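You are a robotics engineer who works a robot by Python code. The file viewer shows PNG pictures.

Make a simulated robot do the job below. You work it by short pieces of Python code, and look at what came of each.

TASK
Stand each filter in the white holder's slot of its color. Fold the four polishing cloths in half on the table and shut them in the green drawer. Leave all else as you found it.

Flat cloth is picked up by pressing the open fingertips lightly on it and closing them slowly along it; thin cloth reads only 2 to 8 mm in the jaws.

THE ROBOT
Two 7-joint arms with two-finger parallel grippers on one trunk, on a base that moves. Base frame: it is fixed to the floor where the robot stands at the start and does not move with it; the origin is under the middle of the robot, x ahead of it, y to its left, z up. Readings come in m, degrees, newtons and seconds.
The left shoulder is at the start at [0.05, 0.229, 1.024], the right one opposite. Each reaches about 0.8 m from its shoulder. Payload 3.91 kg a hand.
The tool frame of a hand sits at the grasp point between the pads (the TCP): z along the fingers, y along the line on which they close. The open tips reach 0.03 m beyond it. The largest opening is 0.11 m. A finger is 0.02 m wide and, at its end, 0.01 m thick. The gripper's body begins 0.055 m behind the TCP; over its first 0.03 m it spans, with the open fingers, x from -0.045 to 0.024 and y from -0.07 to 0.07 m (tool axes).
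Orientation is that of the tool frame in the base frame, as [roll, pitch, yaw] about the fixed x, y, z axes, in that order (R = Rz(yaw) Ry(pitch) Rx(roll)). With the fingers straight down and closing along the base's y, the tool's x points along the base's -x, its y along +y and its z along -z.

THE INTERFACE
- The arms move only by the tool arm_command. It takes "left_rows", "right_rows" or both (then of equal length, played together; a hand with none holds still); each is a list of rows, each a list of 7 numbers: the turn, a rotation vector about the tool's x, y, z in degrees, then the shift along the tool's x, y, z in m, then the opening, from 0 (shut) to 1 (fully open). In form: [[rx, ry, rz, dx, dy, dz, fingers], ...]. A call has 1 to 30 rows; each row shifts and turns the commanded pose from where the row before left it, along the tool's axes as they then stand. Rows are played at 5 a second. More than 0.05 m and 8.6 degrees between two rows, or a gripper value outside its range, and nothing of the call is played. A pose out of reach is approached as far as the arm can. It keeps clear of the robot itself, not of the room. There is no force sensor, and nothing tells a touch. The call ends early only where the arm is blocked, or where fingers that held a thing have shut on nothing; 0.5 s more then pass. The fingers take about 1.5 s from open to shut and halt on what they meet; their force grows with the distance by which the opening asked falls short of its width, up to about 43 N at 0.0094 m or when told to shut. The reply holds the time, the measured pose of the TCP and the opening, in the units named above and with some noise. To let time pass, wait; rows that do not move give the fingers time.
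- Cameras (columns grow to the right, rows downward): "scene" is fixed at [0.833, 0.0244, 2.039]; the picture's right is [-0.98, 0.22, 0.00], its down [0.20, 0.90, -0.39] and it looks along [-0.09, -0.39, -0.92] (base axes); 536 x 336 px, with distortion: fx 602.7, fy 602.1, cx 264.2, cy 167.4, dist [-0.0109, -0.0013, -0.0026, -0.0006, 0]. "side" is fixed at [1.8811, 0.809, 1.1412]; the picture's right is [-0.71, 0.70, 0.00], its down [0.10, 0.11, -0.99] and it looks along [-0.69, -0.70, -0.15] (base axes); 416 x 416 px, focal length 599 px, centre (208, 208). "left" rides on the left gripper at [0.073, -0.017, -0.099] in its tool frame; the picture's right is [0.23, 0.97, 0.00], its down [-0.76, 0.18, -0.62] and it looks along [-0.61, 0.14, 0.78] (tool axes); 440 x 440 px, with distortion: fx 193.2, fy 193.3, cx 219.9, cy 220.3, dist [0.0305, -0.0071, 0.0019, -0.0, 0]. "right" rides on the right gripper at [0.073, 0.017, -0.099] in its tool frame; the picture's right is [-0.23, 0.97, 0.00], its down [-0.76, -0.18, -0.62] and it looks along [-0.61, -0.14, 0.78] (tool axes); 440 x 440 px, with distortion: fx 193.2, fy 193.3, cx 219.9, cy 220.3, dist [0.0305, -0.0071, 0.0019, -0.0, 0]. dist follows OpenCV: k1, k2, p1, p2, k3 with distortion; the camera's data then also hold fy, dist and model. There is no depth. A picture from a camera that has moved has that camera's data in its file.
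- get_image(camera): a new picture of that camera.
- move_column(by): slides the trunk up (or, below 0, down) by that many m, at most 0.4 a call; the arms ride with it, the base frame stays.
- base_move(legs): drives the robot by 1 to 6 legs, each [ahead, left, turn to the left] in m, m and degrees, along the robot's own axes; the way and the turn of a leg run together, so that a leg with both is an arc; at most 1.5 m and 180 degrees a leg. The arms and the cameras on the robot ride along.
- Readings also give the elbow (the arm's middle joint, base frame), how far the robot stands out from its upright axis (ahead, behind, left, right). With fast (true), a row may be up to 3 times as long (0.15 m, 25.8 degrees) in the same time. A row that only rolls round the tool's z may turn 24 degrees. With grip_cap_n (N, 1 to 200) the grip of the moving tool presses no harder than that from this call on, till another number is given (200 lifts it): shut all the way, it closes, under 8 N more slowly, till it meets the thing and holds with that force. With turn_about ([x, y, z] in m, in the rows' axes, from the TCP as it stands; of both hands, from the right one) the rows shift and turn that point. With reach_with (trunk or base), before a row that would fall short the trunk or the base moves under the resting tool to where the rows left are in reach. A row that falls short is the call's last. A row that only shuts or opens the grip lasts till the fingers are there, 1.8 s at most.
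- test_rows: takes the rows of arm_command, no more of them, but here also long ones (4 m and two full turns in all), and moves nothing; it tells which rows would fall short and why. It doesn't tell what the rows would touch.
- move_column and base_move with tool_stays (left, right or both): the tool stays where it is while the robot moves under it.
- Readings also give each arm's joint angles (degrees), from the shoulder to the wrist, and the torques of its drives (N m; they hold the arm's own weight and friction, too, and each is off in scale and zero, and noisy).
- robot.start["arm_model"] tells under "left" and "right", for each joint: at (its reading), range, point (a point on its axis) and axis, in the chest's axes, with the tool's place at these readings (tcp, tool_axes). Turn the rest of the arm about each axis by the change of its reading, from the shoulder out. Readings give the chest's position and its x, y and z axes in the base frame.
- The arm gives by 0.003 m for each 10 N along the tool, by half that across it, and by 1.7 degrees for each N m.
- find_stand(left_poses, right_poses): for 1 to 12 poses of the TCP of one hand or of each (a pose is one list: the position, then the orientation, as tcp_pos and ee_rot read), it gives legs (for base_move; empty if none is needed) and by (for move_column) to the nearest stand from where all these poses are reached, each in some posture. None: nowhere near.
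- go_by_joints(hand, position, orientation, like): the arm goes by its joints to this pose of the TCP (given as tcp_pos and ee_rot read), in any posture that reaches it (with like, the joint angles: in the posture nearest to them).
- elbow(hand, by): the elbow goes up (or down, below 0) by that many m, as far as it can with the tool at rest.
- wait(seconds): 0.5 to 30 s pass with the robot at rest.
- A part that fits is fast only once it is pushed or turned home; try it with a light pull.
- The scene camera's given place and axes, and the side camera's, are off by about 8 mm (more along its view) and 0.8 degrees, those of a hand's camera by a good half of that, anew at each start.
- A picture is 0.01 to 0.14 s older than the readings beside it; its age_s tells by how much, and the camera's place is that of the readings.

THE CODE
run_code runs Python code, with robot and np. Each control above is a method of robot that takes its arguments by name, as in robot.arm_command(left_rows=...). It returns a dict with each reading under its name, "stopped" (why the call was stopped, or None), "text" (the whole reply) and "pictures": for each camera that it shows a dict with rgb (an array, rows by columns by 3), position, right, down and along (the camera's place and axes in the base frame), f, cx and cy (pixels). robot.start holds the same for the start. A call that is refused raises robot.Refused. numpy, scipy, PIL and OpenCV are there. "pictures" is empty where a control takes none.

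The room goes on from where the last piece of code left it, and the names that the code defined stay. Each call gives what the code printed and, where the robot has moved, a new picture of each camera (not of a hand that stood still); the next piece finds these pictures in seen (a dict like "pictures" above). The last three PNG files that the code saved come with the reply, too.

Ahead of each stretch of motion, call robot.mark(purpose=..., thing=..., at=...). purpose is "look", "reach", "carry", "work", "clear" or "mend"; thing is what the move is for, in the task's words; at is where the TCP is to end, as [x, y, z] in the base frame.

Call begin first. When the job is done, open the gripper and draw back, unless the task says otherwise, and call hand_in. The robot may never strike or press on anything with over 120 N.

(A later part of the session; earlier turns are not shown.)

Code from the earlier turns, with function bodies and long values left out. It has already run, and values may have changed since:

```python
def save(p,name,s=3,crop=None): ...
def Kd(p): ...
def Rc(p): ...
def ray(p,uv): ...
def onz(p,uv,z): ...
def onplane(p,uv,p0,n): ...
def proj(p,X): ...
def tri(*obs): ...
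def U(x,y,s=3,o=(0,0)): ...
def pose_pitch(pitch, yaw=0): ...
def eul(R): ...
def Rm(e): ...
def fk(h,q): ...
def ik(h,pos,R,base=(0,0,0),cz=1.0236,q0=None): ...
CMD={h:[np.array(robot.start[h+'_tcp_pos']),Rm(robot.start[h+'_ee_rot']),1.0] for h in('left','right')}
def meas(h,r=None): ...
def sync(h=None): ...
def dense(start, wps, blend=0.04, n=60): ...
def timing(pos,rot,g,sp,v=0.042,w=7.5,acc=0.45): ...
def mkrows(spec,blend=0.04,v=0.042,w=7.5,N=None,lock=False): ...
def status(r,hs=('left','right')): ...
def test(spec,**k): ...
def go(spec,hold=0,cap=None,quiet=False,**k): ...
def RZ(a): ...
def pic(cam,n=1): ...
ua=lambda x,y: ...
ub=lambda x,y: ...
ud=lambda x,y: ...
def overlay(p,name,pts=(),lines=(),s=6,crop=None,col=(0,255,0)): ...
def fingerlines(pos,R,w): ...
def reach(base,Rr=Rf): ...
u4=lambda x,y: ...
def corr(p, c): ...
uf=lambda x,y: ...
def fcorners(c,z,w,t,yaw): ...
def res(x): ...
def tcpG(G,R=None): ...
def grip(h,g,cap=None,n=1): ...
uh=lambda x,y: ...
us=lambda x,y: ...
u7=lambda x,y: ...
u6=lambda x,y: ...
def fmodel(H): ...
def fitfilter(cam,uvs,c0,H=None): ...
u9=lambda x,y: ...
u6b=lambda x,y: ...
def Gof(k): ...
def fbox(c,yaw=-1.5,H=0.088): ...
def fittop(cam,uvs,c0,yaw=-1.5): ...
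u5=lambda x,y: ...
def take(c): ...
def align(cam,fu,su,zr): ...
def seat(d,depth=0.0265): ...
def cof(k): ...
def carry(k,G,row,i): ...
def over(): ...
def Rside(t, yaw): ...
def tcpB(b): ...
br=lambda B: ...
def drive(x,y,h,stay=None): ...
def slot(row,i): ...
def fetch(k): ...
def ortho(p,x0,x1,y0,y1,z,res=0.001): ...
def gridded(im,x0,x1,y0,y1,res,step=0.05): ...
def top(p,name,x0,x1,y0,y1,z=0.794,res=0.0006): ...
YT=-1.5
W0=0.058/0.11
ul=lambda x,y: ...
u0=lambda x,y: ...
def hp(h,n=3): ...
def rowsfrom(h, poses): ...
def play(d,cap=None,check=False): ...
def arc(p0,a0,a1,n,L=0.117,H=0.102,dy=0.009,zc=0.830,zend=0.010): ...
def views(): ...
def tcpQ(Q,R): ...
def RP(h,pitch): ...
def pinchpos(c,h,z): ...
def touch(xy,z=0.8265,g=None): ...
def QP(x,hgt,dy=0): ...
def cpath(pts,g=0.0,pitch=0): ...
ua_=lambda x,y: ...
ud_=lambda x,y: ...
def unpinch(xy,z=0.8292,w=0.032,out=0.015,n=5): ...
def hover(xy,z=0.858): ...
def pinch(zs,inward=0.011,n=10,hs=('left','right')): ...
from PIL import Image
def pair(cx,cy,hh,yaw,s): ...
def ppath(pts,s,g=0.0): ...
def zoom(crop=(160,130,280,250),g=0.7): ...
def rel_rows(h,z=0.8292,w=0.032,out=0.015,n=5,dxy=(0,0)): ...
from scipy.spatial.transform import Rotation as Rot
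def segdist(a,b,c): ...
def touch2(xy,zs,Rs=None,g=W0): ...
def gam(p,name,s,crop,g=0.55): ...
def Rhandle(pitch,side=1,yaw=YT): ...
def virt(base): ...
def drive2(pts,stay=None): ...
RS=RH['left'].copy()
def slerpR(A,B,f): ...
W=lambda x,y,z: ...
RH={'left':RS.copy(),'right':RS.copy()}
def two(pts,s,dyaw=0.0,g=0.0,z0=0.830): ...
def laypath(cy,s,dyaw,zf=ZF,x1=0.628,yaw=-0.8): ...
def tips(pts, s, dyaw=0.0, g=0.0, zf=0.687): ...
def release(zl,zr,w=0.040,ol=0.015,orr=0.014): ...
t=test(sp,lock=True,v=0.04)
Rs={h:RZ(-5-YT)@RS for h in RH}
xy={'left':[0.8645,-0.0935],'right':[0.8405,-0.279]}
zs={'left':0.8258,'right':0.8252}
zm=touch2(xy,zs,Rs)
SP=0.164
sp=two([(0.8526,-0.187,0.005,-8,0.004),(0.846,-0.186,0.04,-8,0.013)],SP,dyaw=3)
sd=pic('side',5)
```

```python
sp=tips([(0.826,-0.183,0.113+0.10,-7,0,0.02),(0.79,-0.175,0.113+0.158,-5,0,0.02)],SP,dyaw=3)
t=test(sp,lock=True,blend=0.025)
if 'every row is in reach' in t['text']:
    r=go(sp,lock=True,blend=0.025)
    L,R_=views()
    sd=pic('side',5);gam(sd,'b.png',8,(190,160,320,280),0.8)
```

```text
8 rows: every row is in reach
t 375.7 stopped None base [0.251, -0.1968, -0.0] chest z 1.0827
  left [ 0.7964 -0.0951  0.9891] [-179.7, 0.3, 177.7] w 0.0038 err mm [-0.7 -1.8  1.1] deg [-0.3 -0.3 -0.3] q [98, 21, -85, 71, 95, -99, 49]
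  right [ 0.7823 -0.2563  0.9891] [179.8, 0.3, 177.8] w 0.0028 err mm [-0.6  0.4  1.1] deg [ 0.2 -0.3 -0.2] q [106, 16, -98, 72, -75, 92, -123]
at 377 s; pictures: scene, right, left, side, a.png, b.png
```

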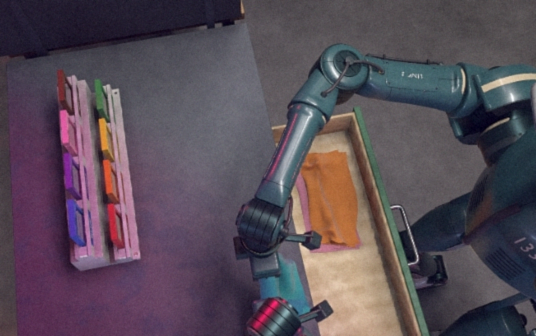

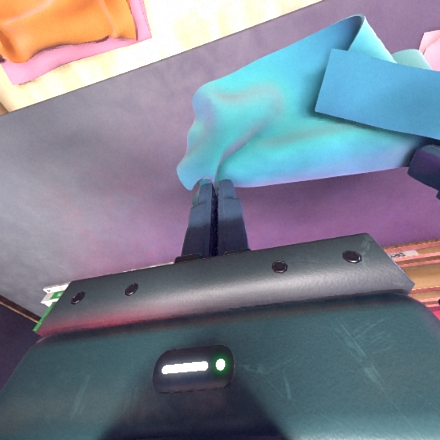

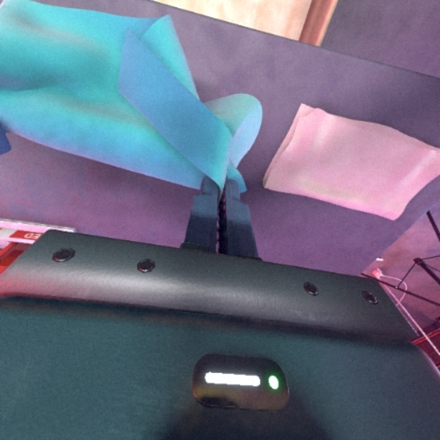

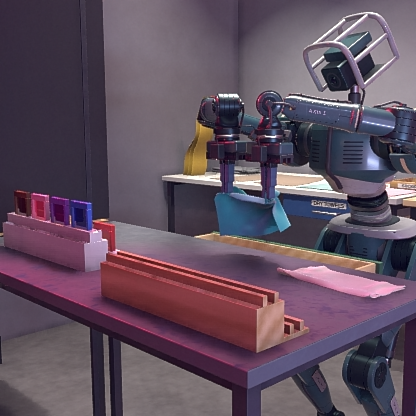

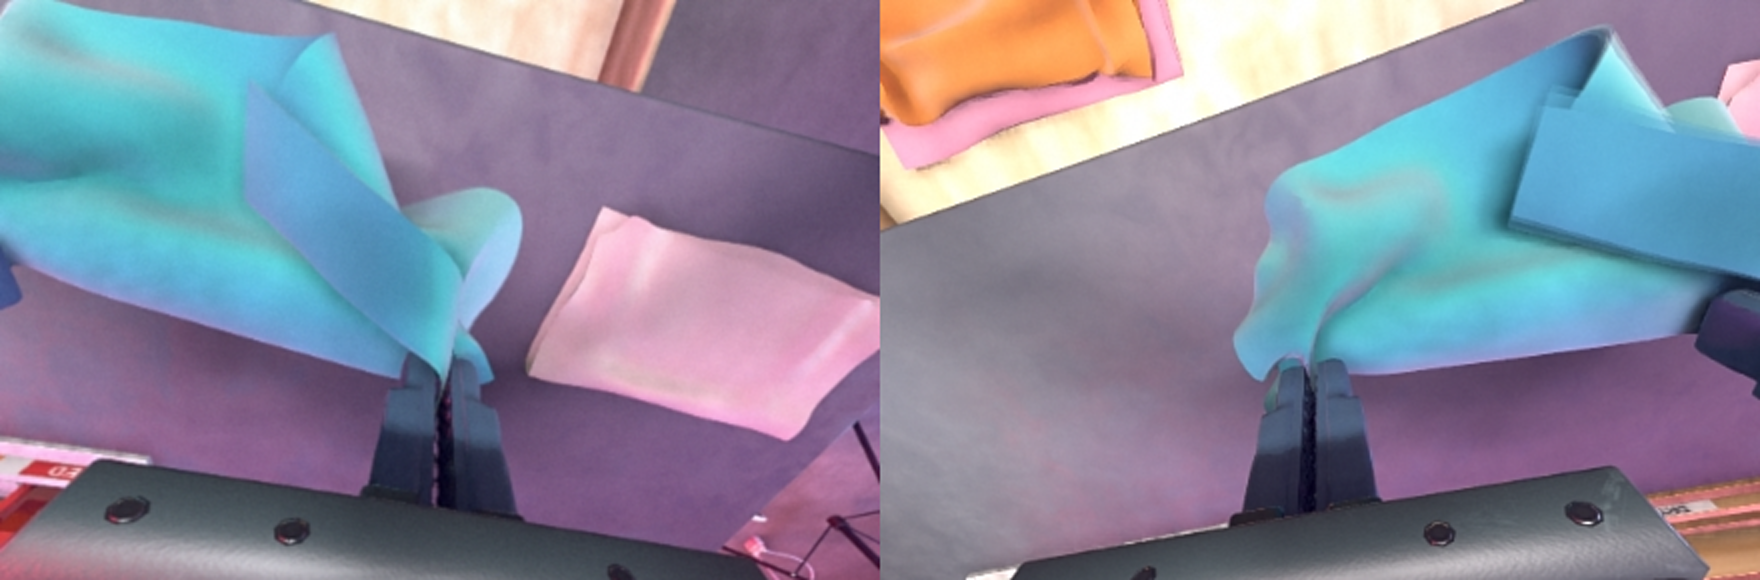

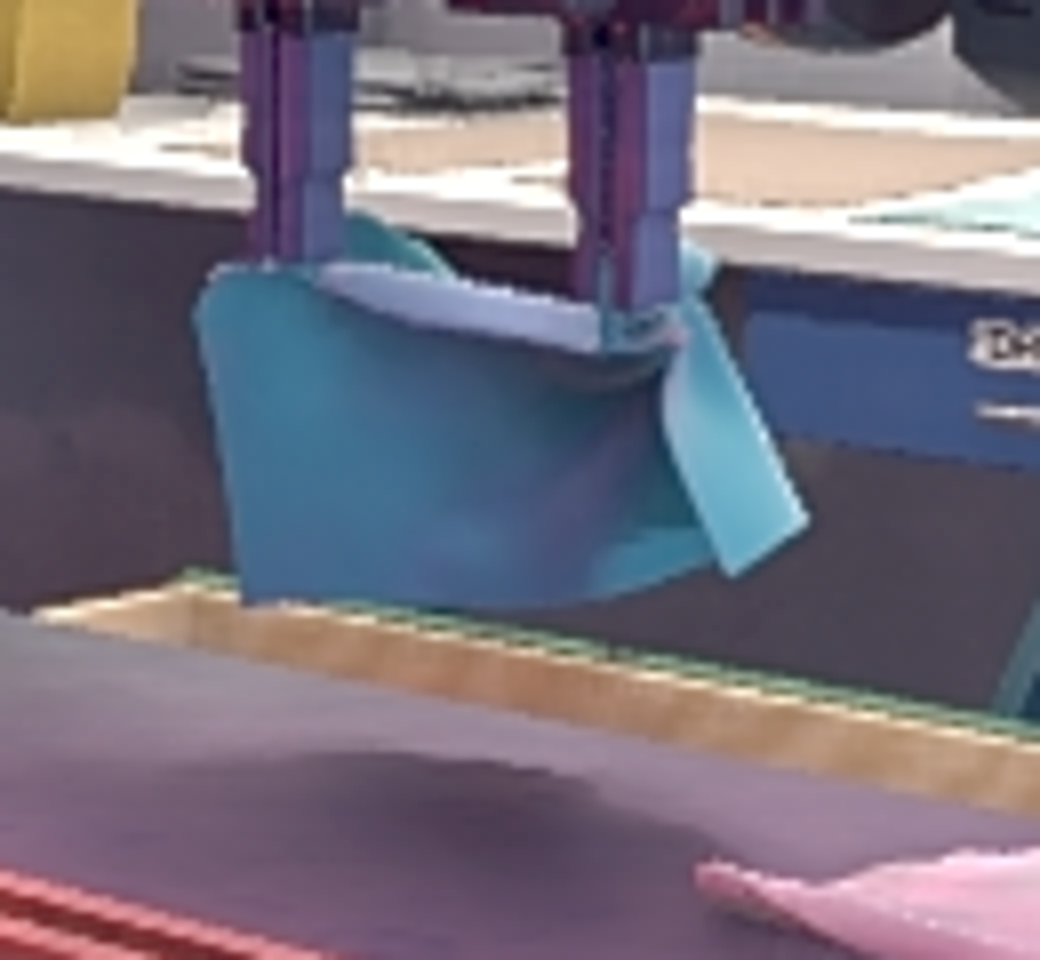

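```python
cy=-0.160;SP=0.162
sp=tips([(0.65,cy,0.113+0.15,-2,-3,0.03),(0.54,cy,0.19,-0.8,-10,0.025),(0.499,cy,0.135,-0.8,-10,0.015),(0.497,cy,0.114,-0.8,-8,0.009),(0.522,cy,0.088,-0.8,-3,0.012),(0.546,cy,0.054,-0.8,0,0.012)],SP,dyaw=2)
t=test(sp,lock=True,blend=0.012)
if 'every row is in reach' in t['text']:
    r=go(sp,lock=True,blend=0.012)
    L,R_=views()
    sd=pic('side',5);gam(sd,'b.png',8,(250,190,380,290),0.8)
```

```text
24 rows: every row is in reach
t 382.5 stopped None base [0.2511, -0.1968, -0.0] chest z 1.0824
  left [ 0.547  -0.0816  0.7721] [-179.3, -0.1, -179.1] w 0.0032 err mm [-0.1 -2.6  1.1] deg [-0.7  0.1 -0.3] q [77, 40, -104, 130, 68, -79, 94]
  right [ 0.5454 -0.2394  0.7719] [179.7, -0.1, -179.1] w 0.0021 err mm [0.5 1.6 0.9] deg [ 0.3  0.1 -0.3] q [91, 20, -116, 122, -104, 68, -76]
at 383 s; pictures: scene, right, left, side, a.png, b.png
```

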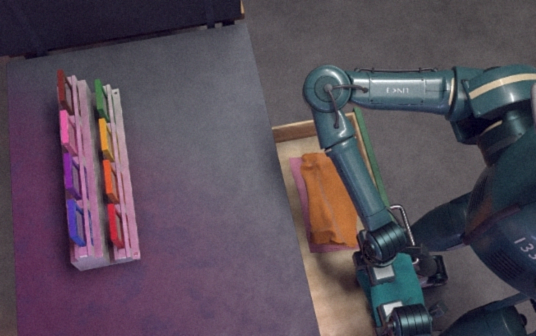

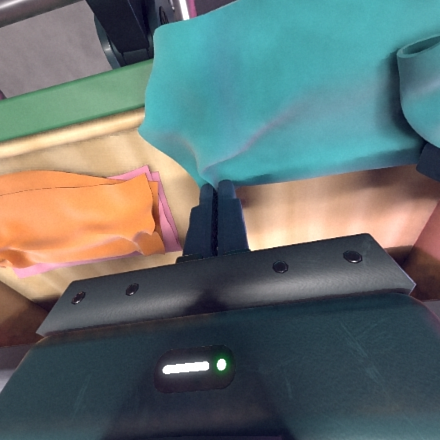

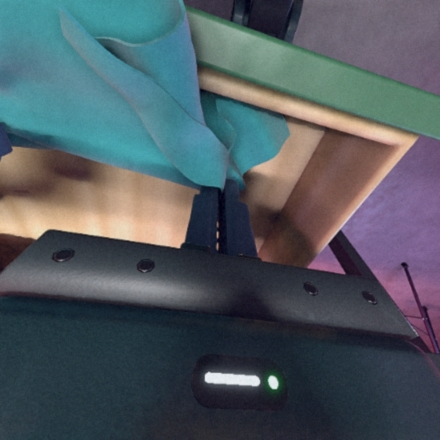

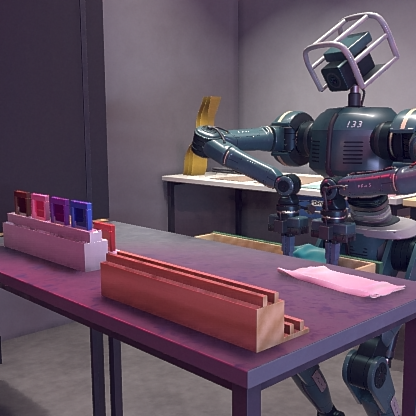

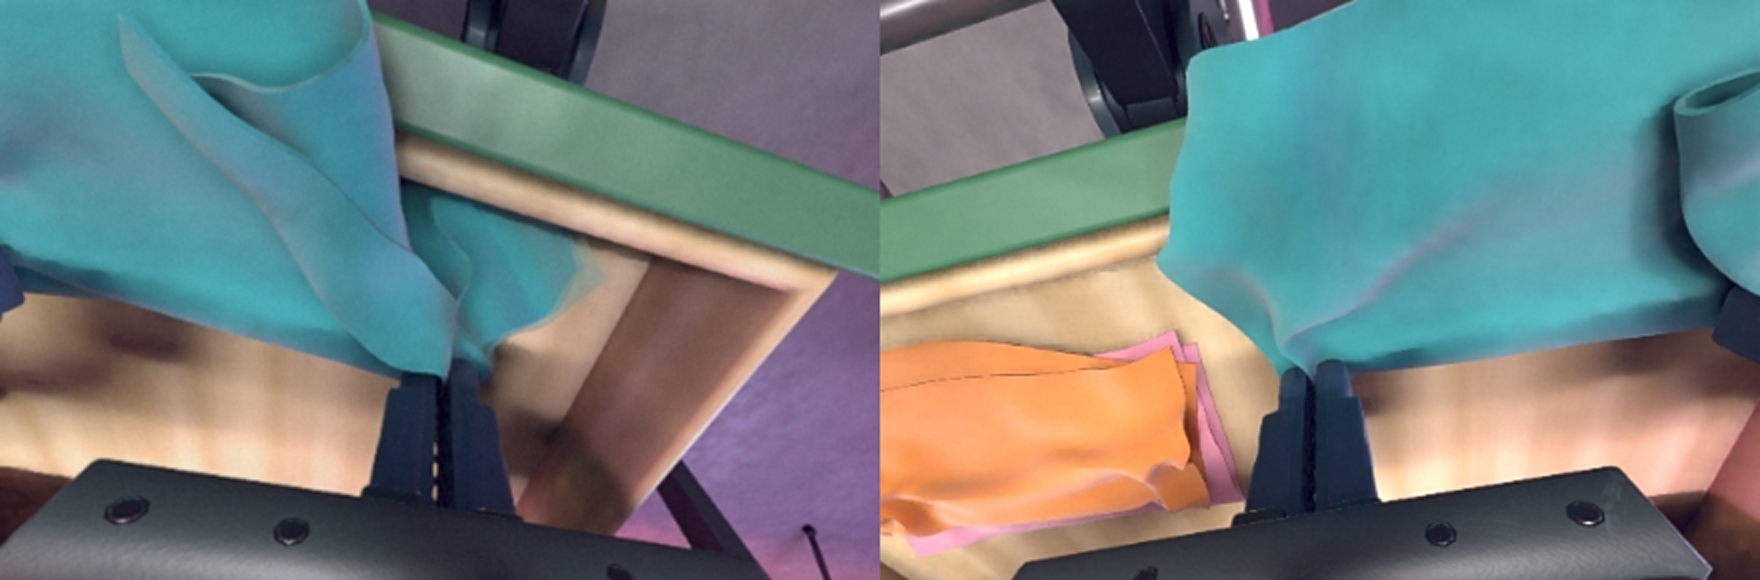

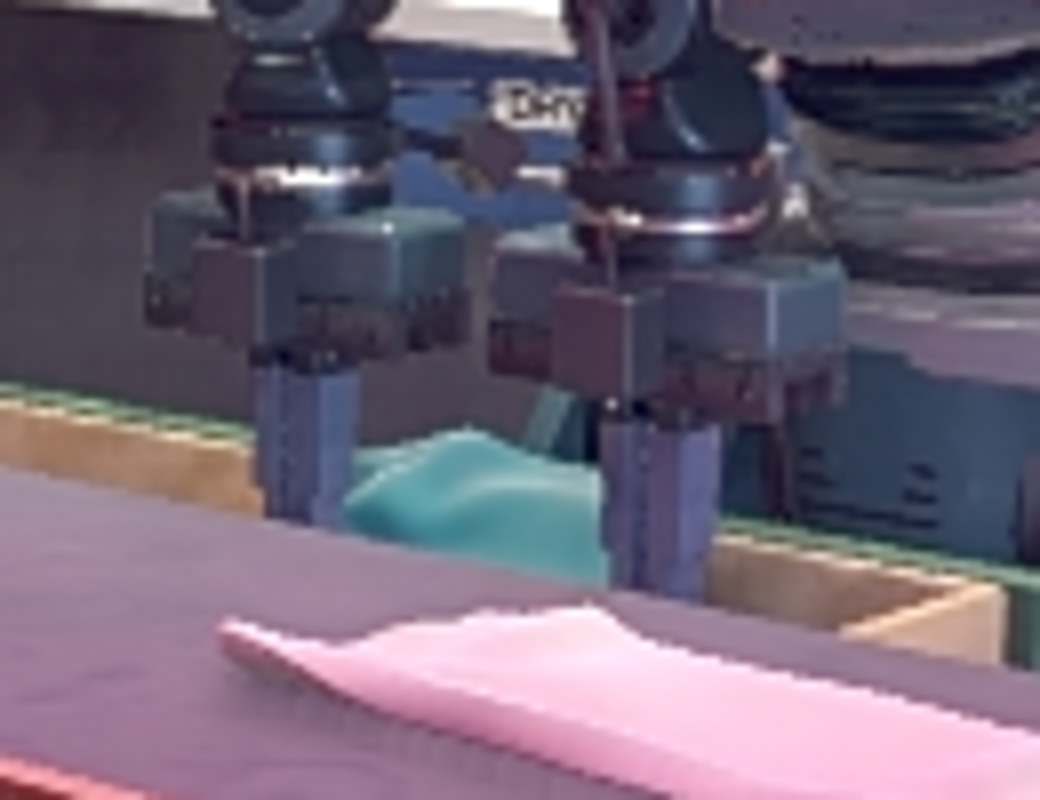

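```python
SP=0.1565
sp=tips([(0.572,cy,0.040,-0.8,0,0.012),(0.606,cy,0.024,-0.8,0,0.012),(0.630,cy,0.014,-0.8,0,0.008)],SP,dyaw=1)
r=go(sp,lock=True,blend=0.006)
a,b=views()
top(a,'b.png',0.48,0.68,-0.24,0.02,z=0.690,res=0.0003);top(b,'c.png',0.48,0.68,-0.34,-0.08,z=0.690,res=0.0003)
```

```text
t 385.6 stopped None base [0.2511, -0.1968, -0.0] chest z 1.0825
  left [ 0.631  -0.0822  0.7314] [-179.9, 0.0, -179.6] w 0.0032 err mm [-0.1 -0.4  0.4] deg [-0.1 -0.   0.2] q [76, 35, -104, 110, 71, -74, 79]
  right [ 0.629  -0.2381  0.731 ] [179.9, -0.2, -179.5] w 0.0021 err mm [ 0.1  0.1 -0. ] deg [0.1 0.2 0.3] q [87, 18, -117, 103, -100, 63, -93]
at 386 s; pictures: scene, right, left, side, a.png, b.png, c.png
```

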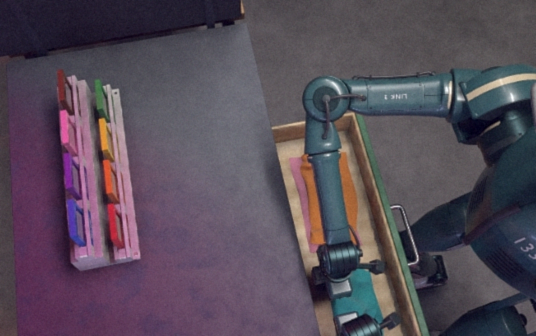

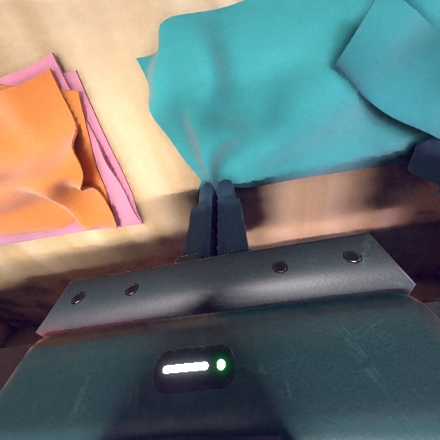

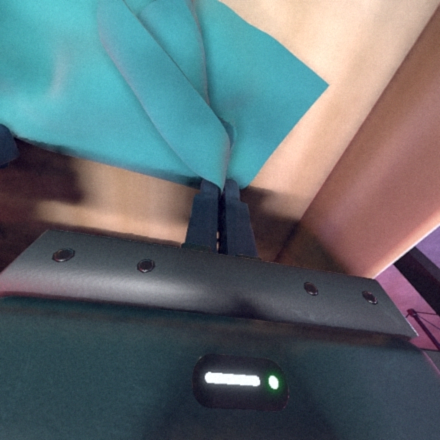

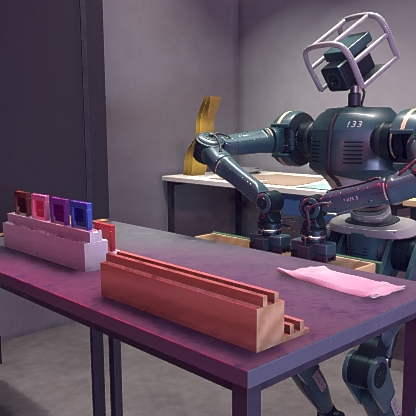

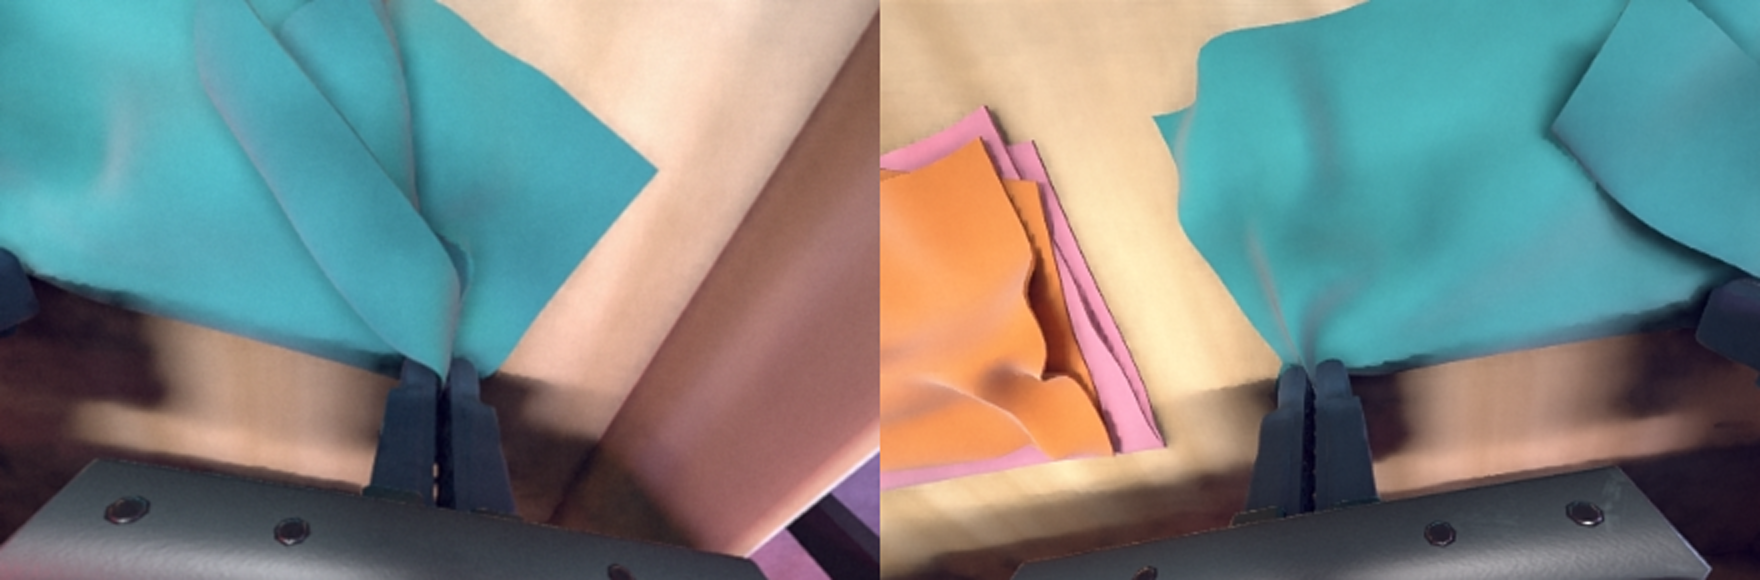

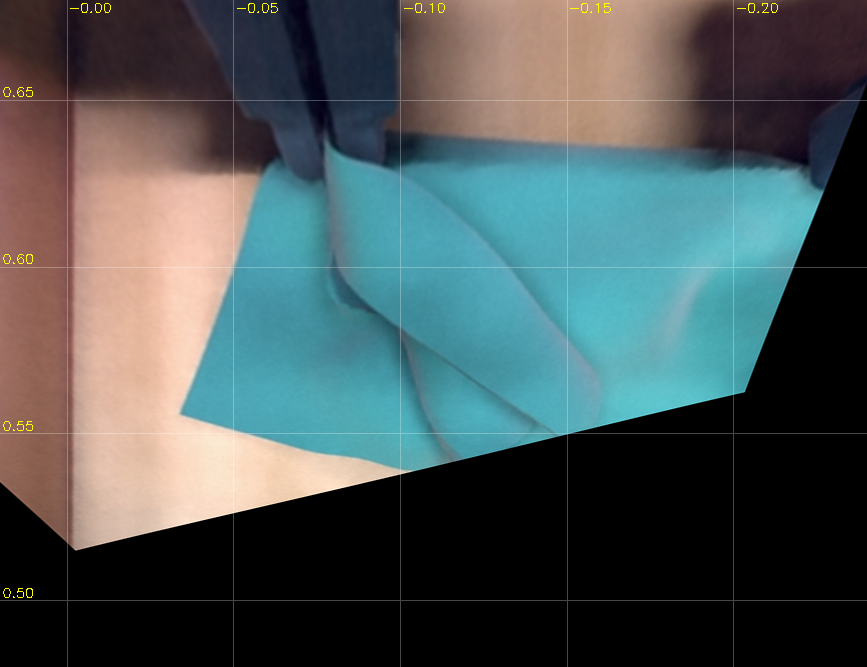

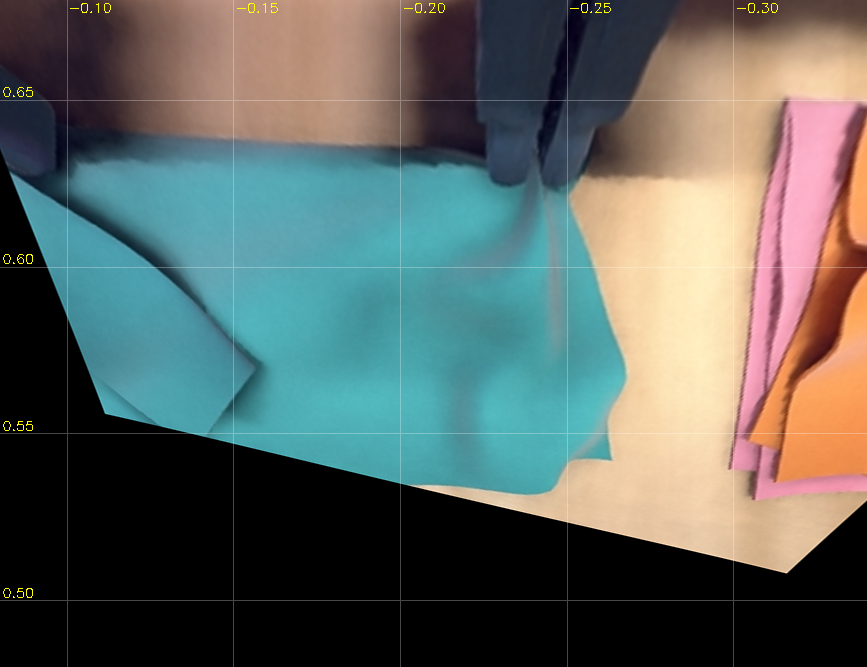

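```python
robot.mark(purpose='clear',thing='teal polishing cloth',at=[0.63,-0.06,0.80])
pl=rel_rows('left',z=0.7175,w=0.048,out=0.022,n=7);pr=rel_rows('right',z=0.7175,w=0.044,out=0.020,n=7)
for ps in(pl,pr):
    e=ps[-1];ps[-1]=(e[0]+[-0.004,0,0.008],e[1],e[2]);ps+=[(e[0]+[-0.012,0,0.03],e[1],e[2])]
r=play({'left':pl,'right':pr},check=True)
a,b=views()
top(a,'b.png',0.48,0.68,-0.26,0.02,z=0.692,res=0.0003);top(b,'c.png',0.48,0.68,-0.34,-0.06,z=0.692,res=0.0003)
```

```text
t 389.5 stopped None base [0.251, -0.1968, -0.0] chest z 1.0825
  left [ 0.619  -0.0596  0.7977] [-179.9, 0.0, -179.8] w 0.0476 err mm [-0.   0.2  0.2] deg [-0.1 -0.  -0. ] q [82, 42, -100, 119, 77, -79, 79]
  right [ 0.6165 -0.2592  0.7976] [179.8, 0.1, -179.7] w 0.0437 err mm [-0.5 -1.   0.1] deg [ 0.2 -0.1  0.1] q [95, 25, -114, 114, -95, 68, -92]
at 389 s; pictures: scene, right, left, side, a.png, b.png, c.png
```

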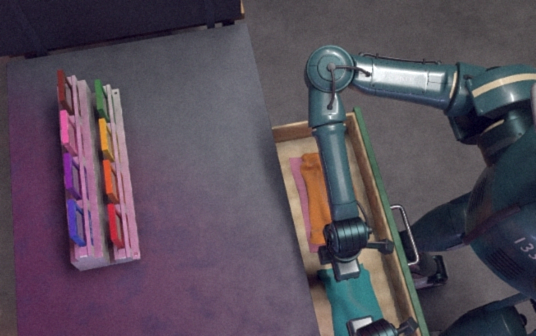

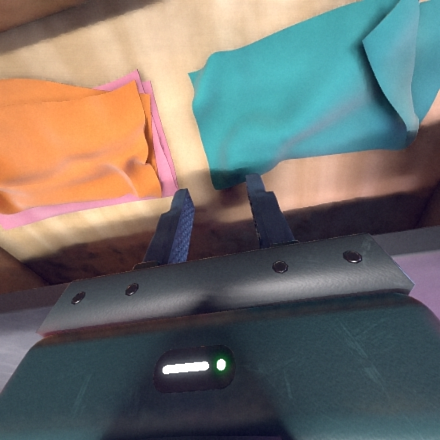

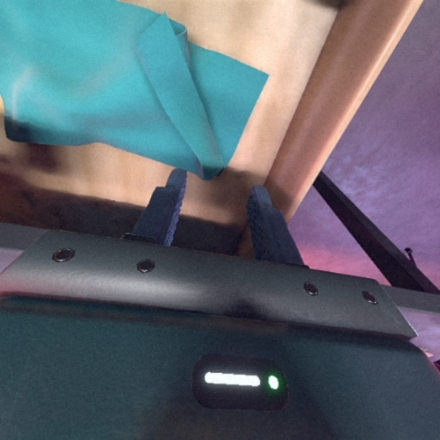

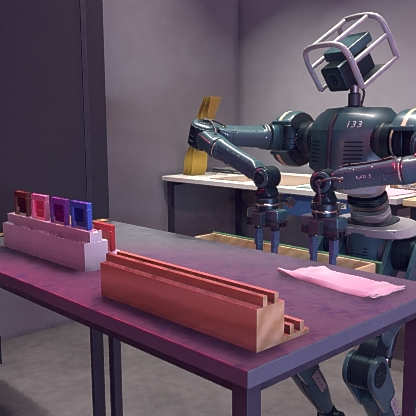

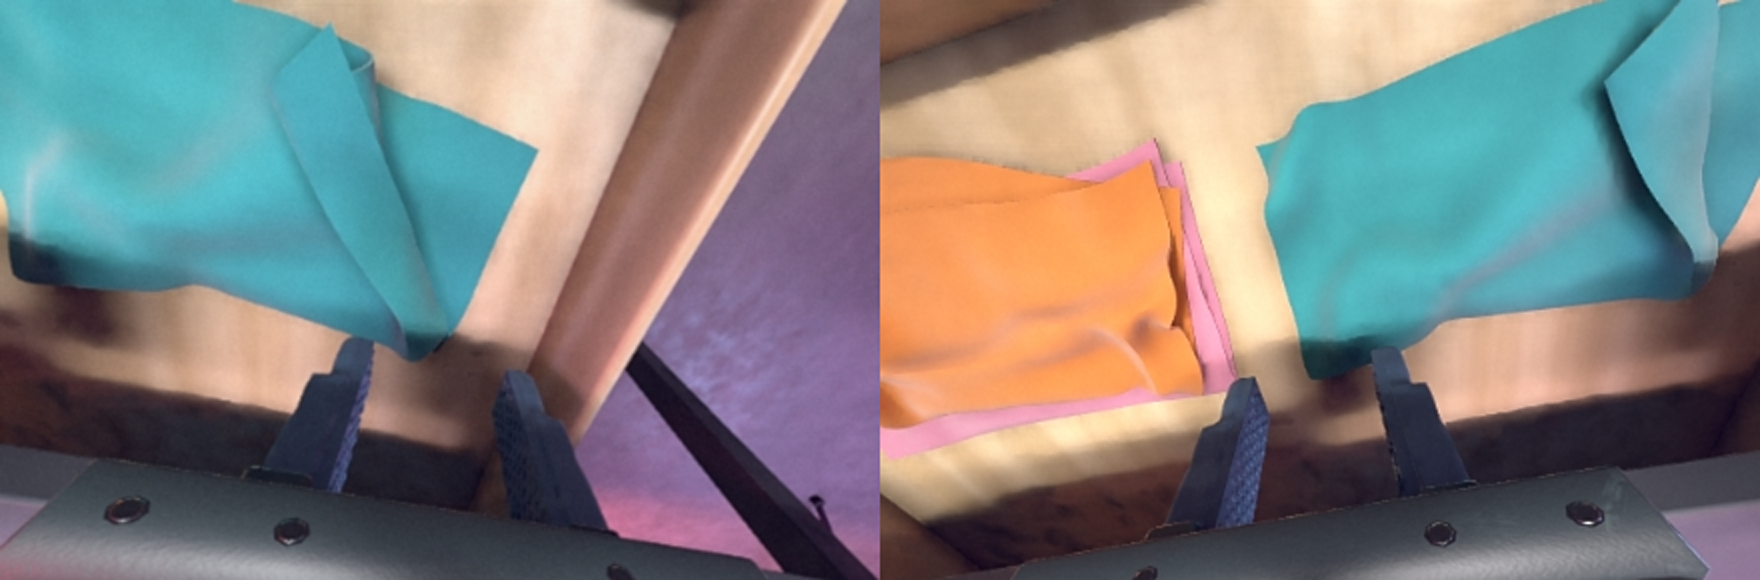

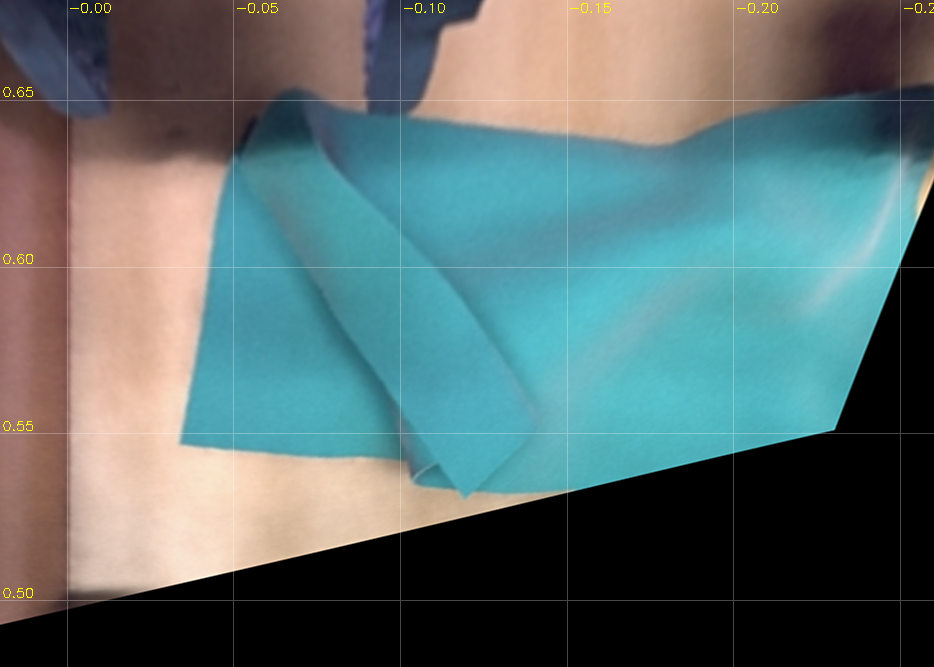

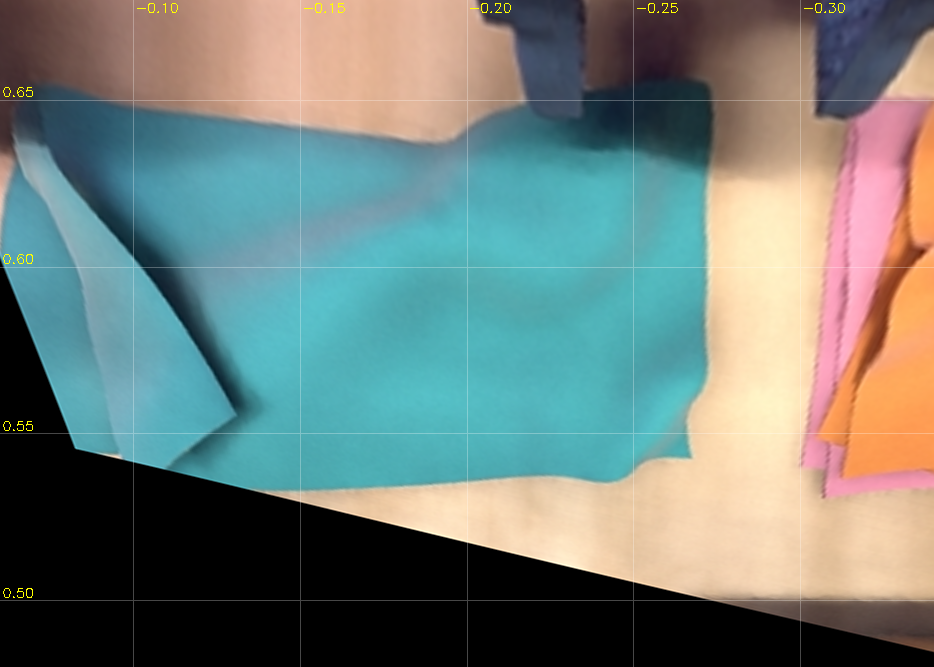

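```python
robot.mark(purpose='mend',thing='teal polishing cloth corner',at=[0.538,-0.045,0.719])
RV=RZ(-YT)@RS
Rr=Rot.from_euler('x',30,degrees=True).as_matrix()@RV;print(Rr[:,2])
tr=np.array([0.557,-0.238,0.6907]);Rl=RZ(12)@RV;pl0=np.array([0.553,-0.119,0.7215])
sp={'right':[(tr-0.03*Rr[:,2]+[0.005,-0.012,0.045],Rr,0.0),(tr-0.03*Rr[:,2]+[0,0,0.014],Rr,0.0,0.015),(tr-0.03*Rr[:,2],Rr,0.0,0.007)],
    'left':[(pl0+[0.015,0.02,0.062],Rl,0.0),(pl0+[0,0,0.046],Rl,0.0,0.015),(pl0+[0,0,0.034],Rl,0.0,0.007)]}
t=test(sp,lock=True,blend=0.008,v=0.018,w=6)
if 'every row is in reach' in t['text']:
    r=go(sp,lock=True,blend=0.008,v=0.018,w=6)
    a,b=views()
    top(a,'b.png',0.48,0.66,-0.22,0.0,z=0.705,res=0.00025)
```

```text
[ 0.     0.5   -0.866]
11 rows: every row is in reach
t 391.9 stopped None base [0.2511, -0.1968, -0.0] chest z 1.0839
  right [ 0.5567 -0.253   0.7175] [149.8, 0.0, 179.8] w 0.0 err mm [-0.3  0.   0.8] deg [ 0.2 -0.  -0.2] q [75, 42, -116, 121, -120, 36, -92]
  left [ 0.5527 -0.1199  0.7556] [179.9, 0.0, -168.2] w 0.0 err mm [-0.3 -0.9  0.1] deg [ 0.1  0.  -0.2] q [75, 31, -104, 123, 67, -80, 108]
at 392 s; pictures: scene, right, left, side, a.png, b.png
```

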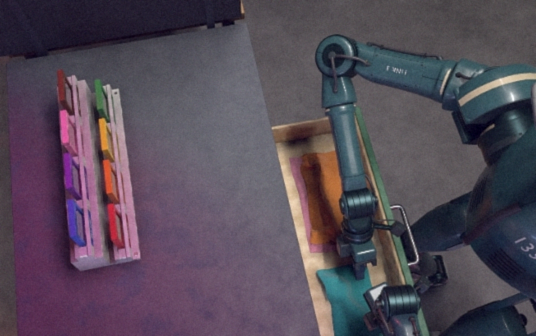

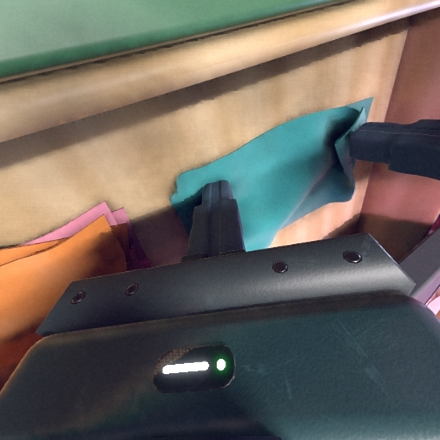

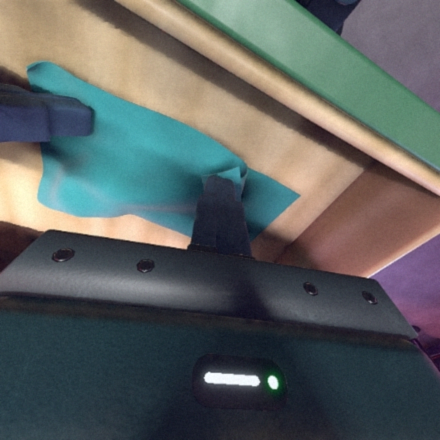

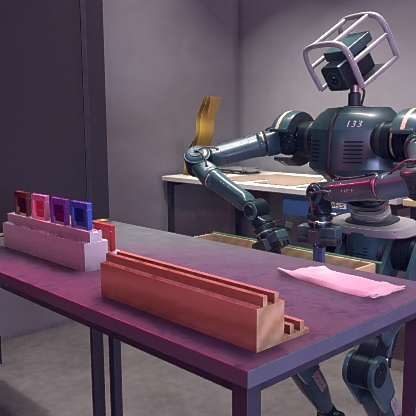

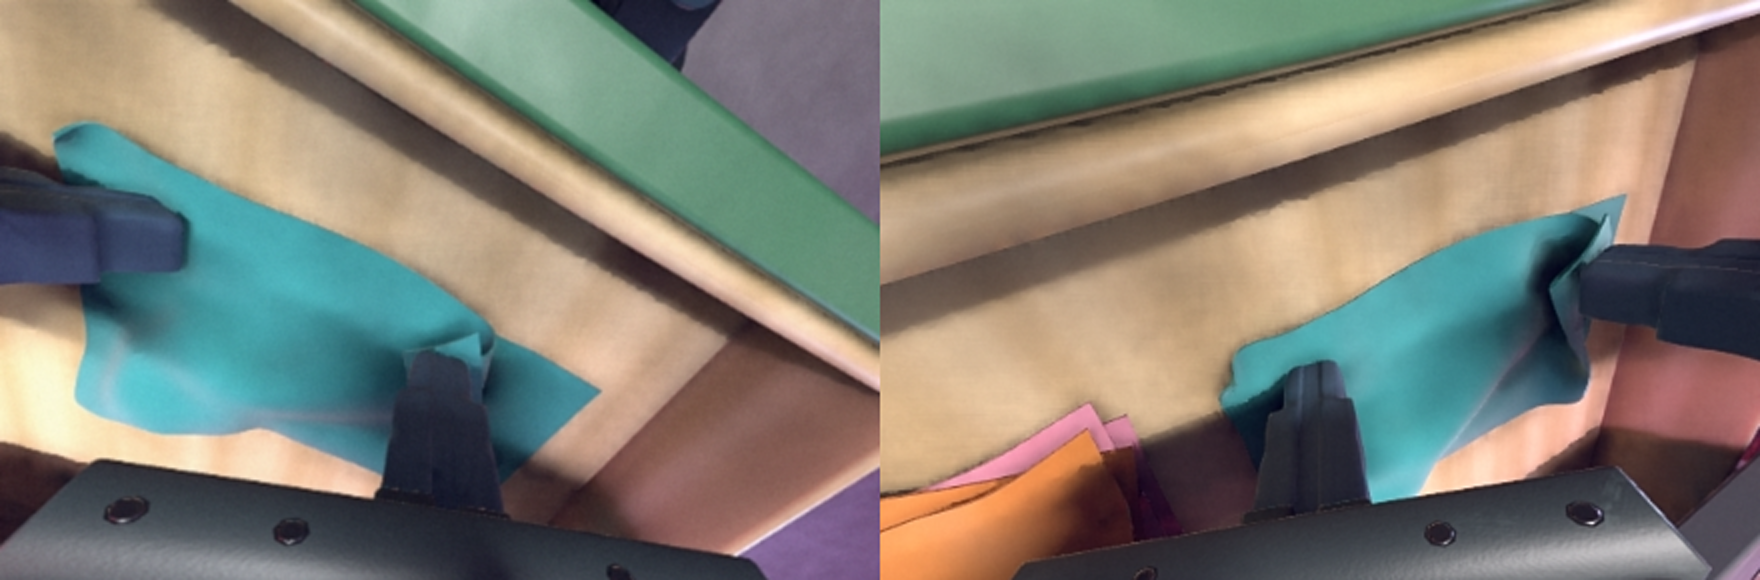

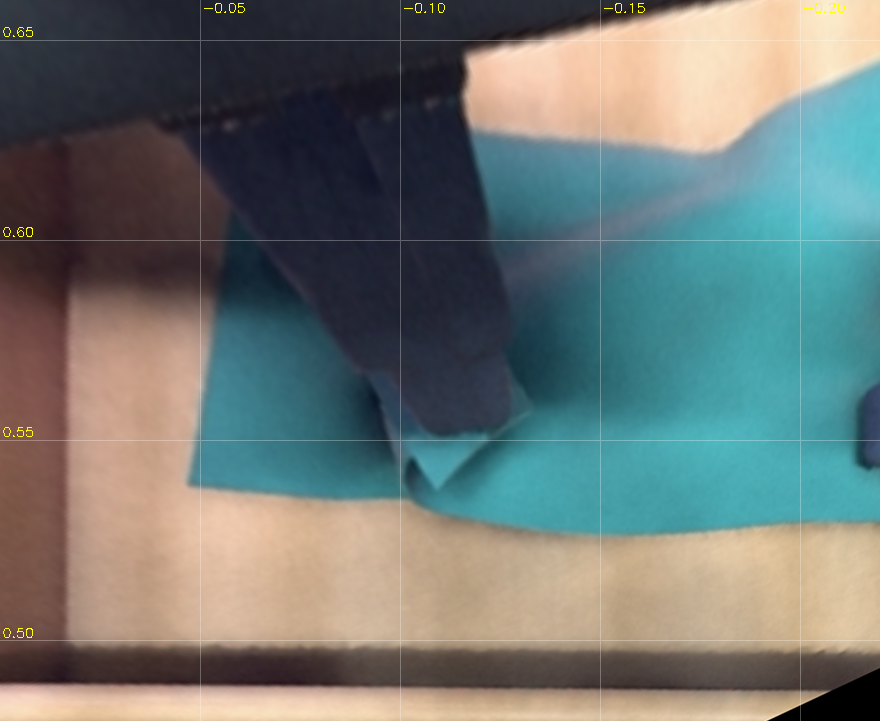

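```python
a=hp('left',8);b=hp('right',8)
A=Image.fromarray(a['rgb'].astype(np.uint8)).crop((180,140,270,230)).resize((810,810),Image.BICUBIC)
B=Image.fromarray(b['rgb'].astype(np.uint8)).crop((290,90,390,190)).resize((810,810),Image.BICUBIC)
im=np.hstack([np.array(A),np.array(B)]).astype(float)
Image.fromarray((255*np.clip(im/200,0,1)**0.7).astype(np.uint8)).save('a.png')
print(tri((a,(239.5,166.5)),(b,(363,107))),tri((a,(202,176)),(b,(335,145))))
```

```text
(array([ 0.5353, -0.1105,  0.7134]), [0.0004, 0.0004]) (array([ 0.5564, -0.1329,  0.7098]), [0.0008, 0.0008])
at 392 s; pictures: a.png
```

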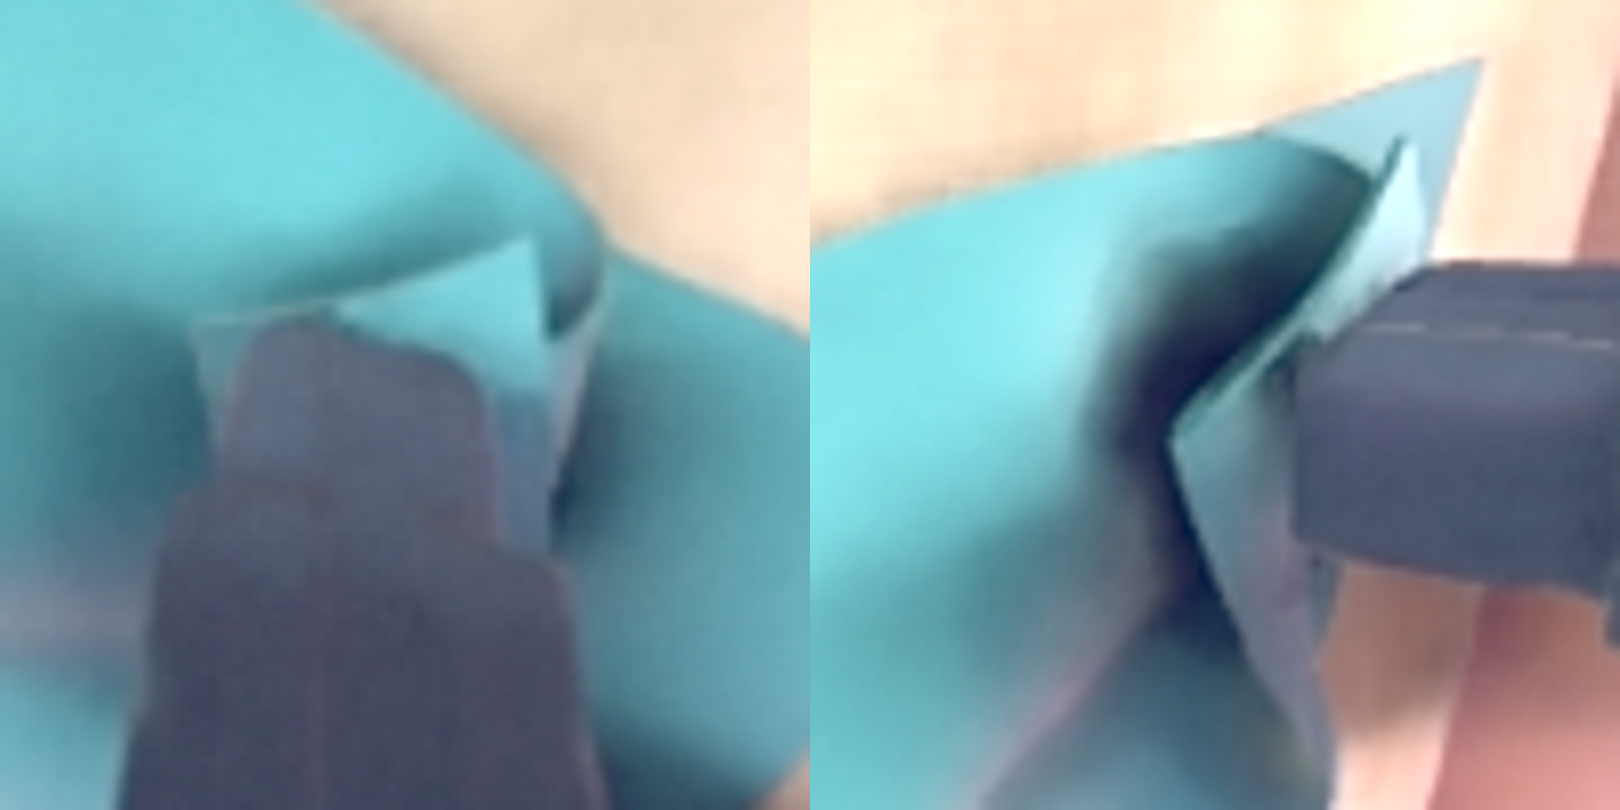

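```python
pr=CMD['right'][0]+[0,0,-0.003]
Cc=np.array([0.645,-0.062]);p0=np.array([0.553,-0.119]);r0=np.linalg.norm(p0-Cc);a0=np.arctan2(*(p0-Cc)[::-1])
L_=[(np.r_[p0,0.742],Rl,0.0),(np.r_[p0,0.731],Rl,0.0),(np.r_[p0,0.724],Rl,0.0),(np.r_[p0,0.7205],Rl,0.0)]
n=11
for i in range(1,n+1):
    f=i/n;an=a0-np.radians(41)*f
    L_.append((np.r_[Cc+r0*np.array([np.cos(an),np.sin(an)]),0.7205-0.0028*min(1,1.5*f)],RZ(12-30*f)@RV,0.0))
print(L_[-1][0])
R_r=[(pr,Rr,0.0)]*len(L_)
r=play({'left':L_,'right':R_r},check=True)
a,b=views()
top(a,'b.png',0.48,0.66,-0.22,0.01,z=0.69,res=0.00025)
```

```text
[ 0.5382 -0.0447  0.7177]
t 395.3 stopped None base [0.251, -0.1968, -0.0] chest z 1.0827
  left [ 0.5383 -0.0454  0.7189] [-180.0, 0.0, 161.8] w 0.0 err mm [ 0.1 -0.7  1.2] deg [-0.   0.  -0.2] q [77, 44, -115, 128, 60, -70, 74]
  right [ 0.5566 -0.2531  0.7174] [149.6, 0.1, 179.8] w 0.0 err mm [-0.4 -0.1  3.7] deg [ 0.4 -0.1 -0.2] q [75, 42, -116, 121, -120, 36, -92]
at 395 s; pictures: scene, left, side, a.png, b.png
```

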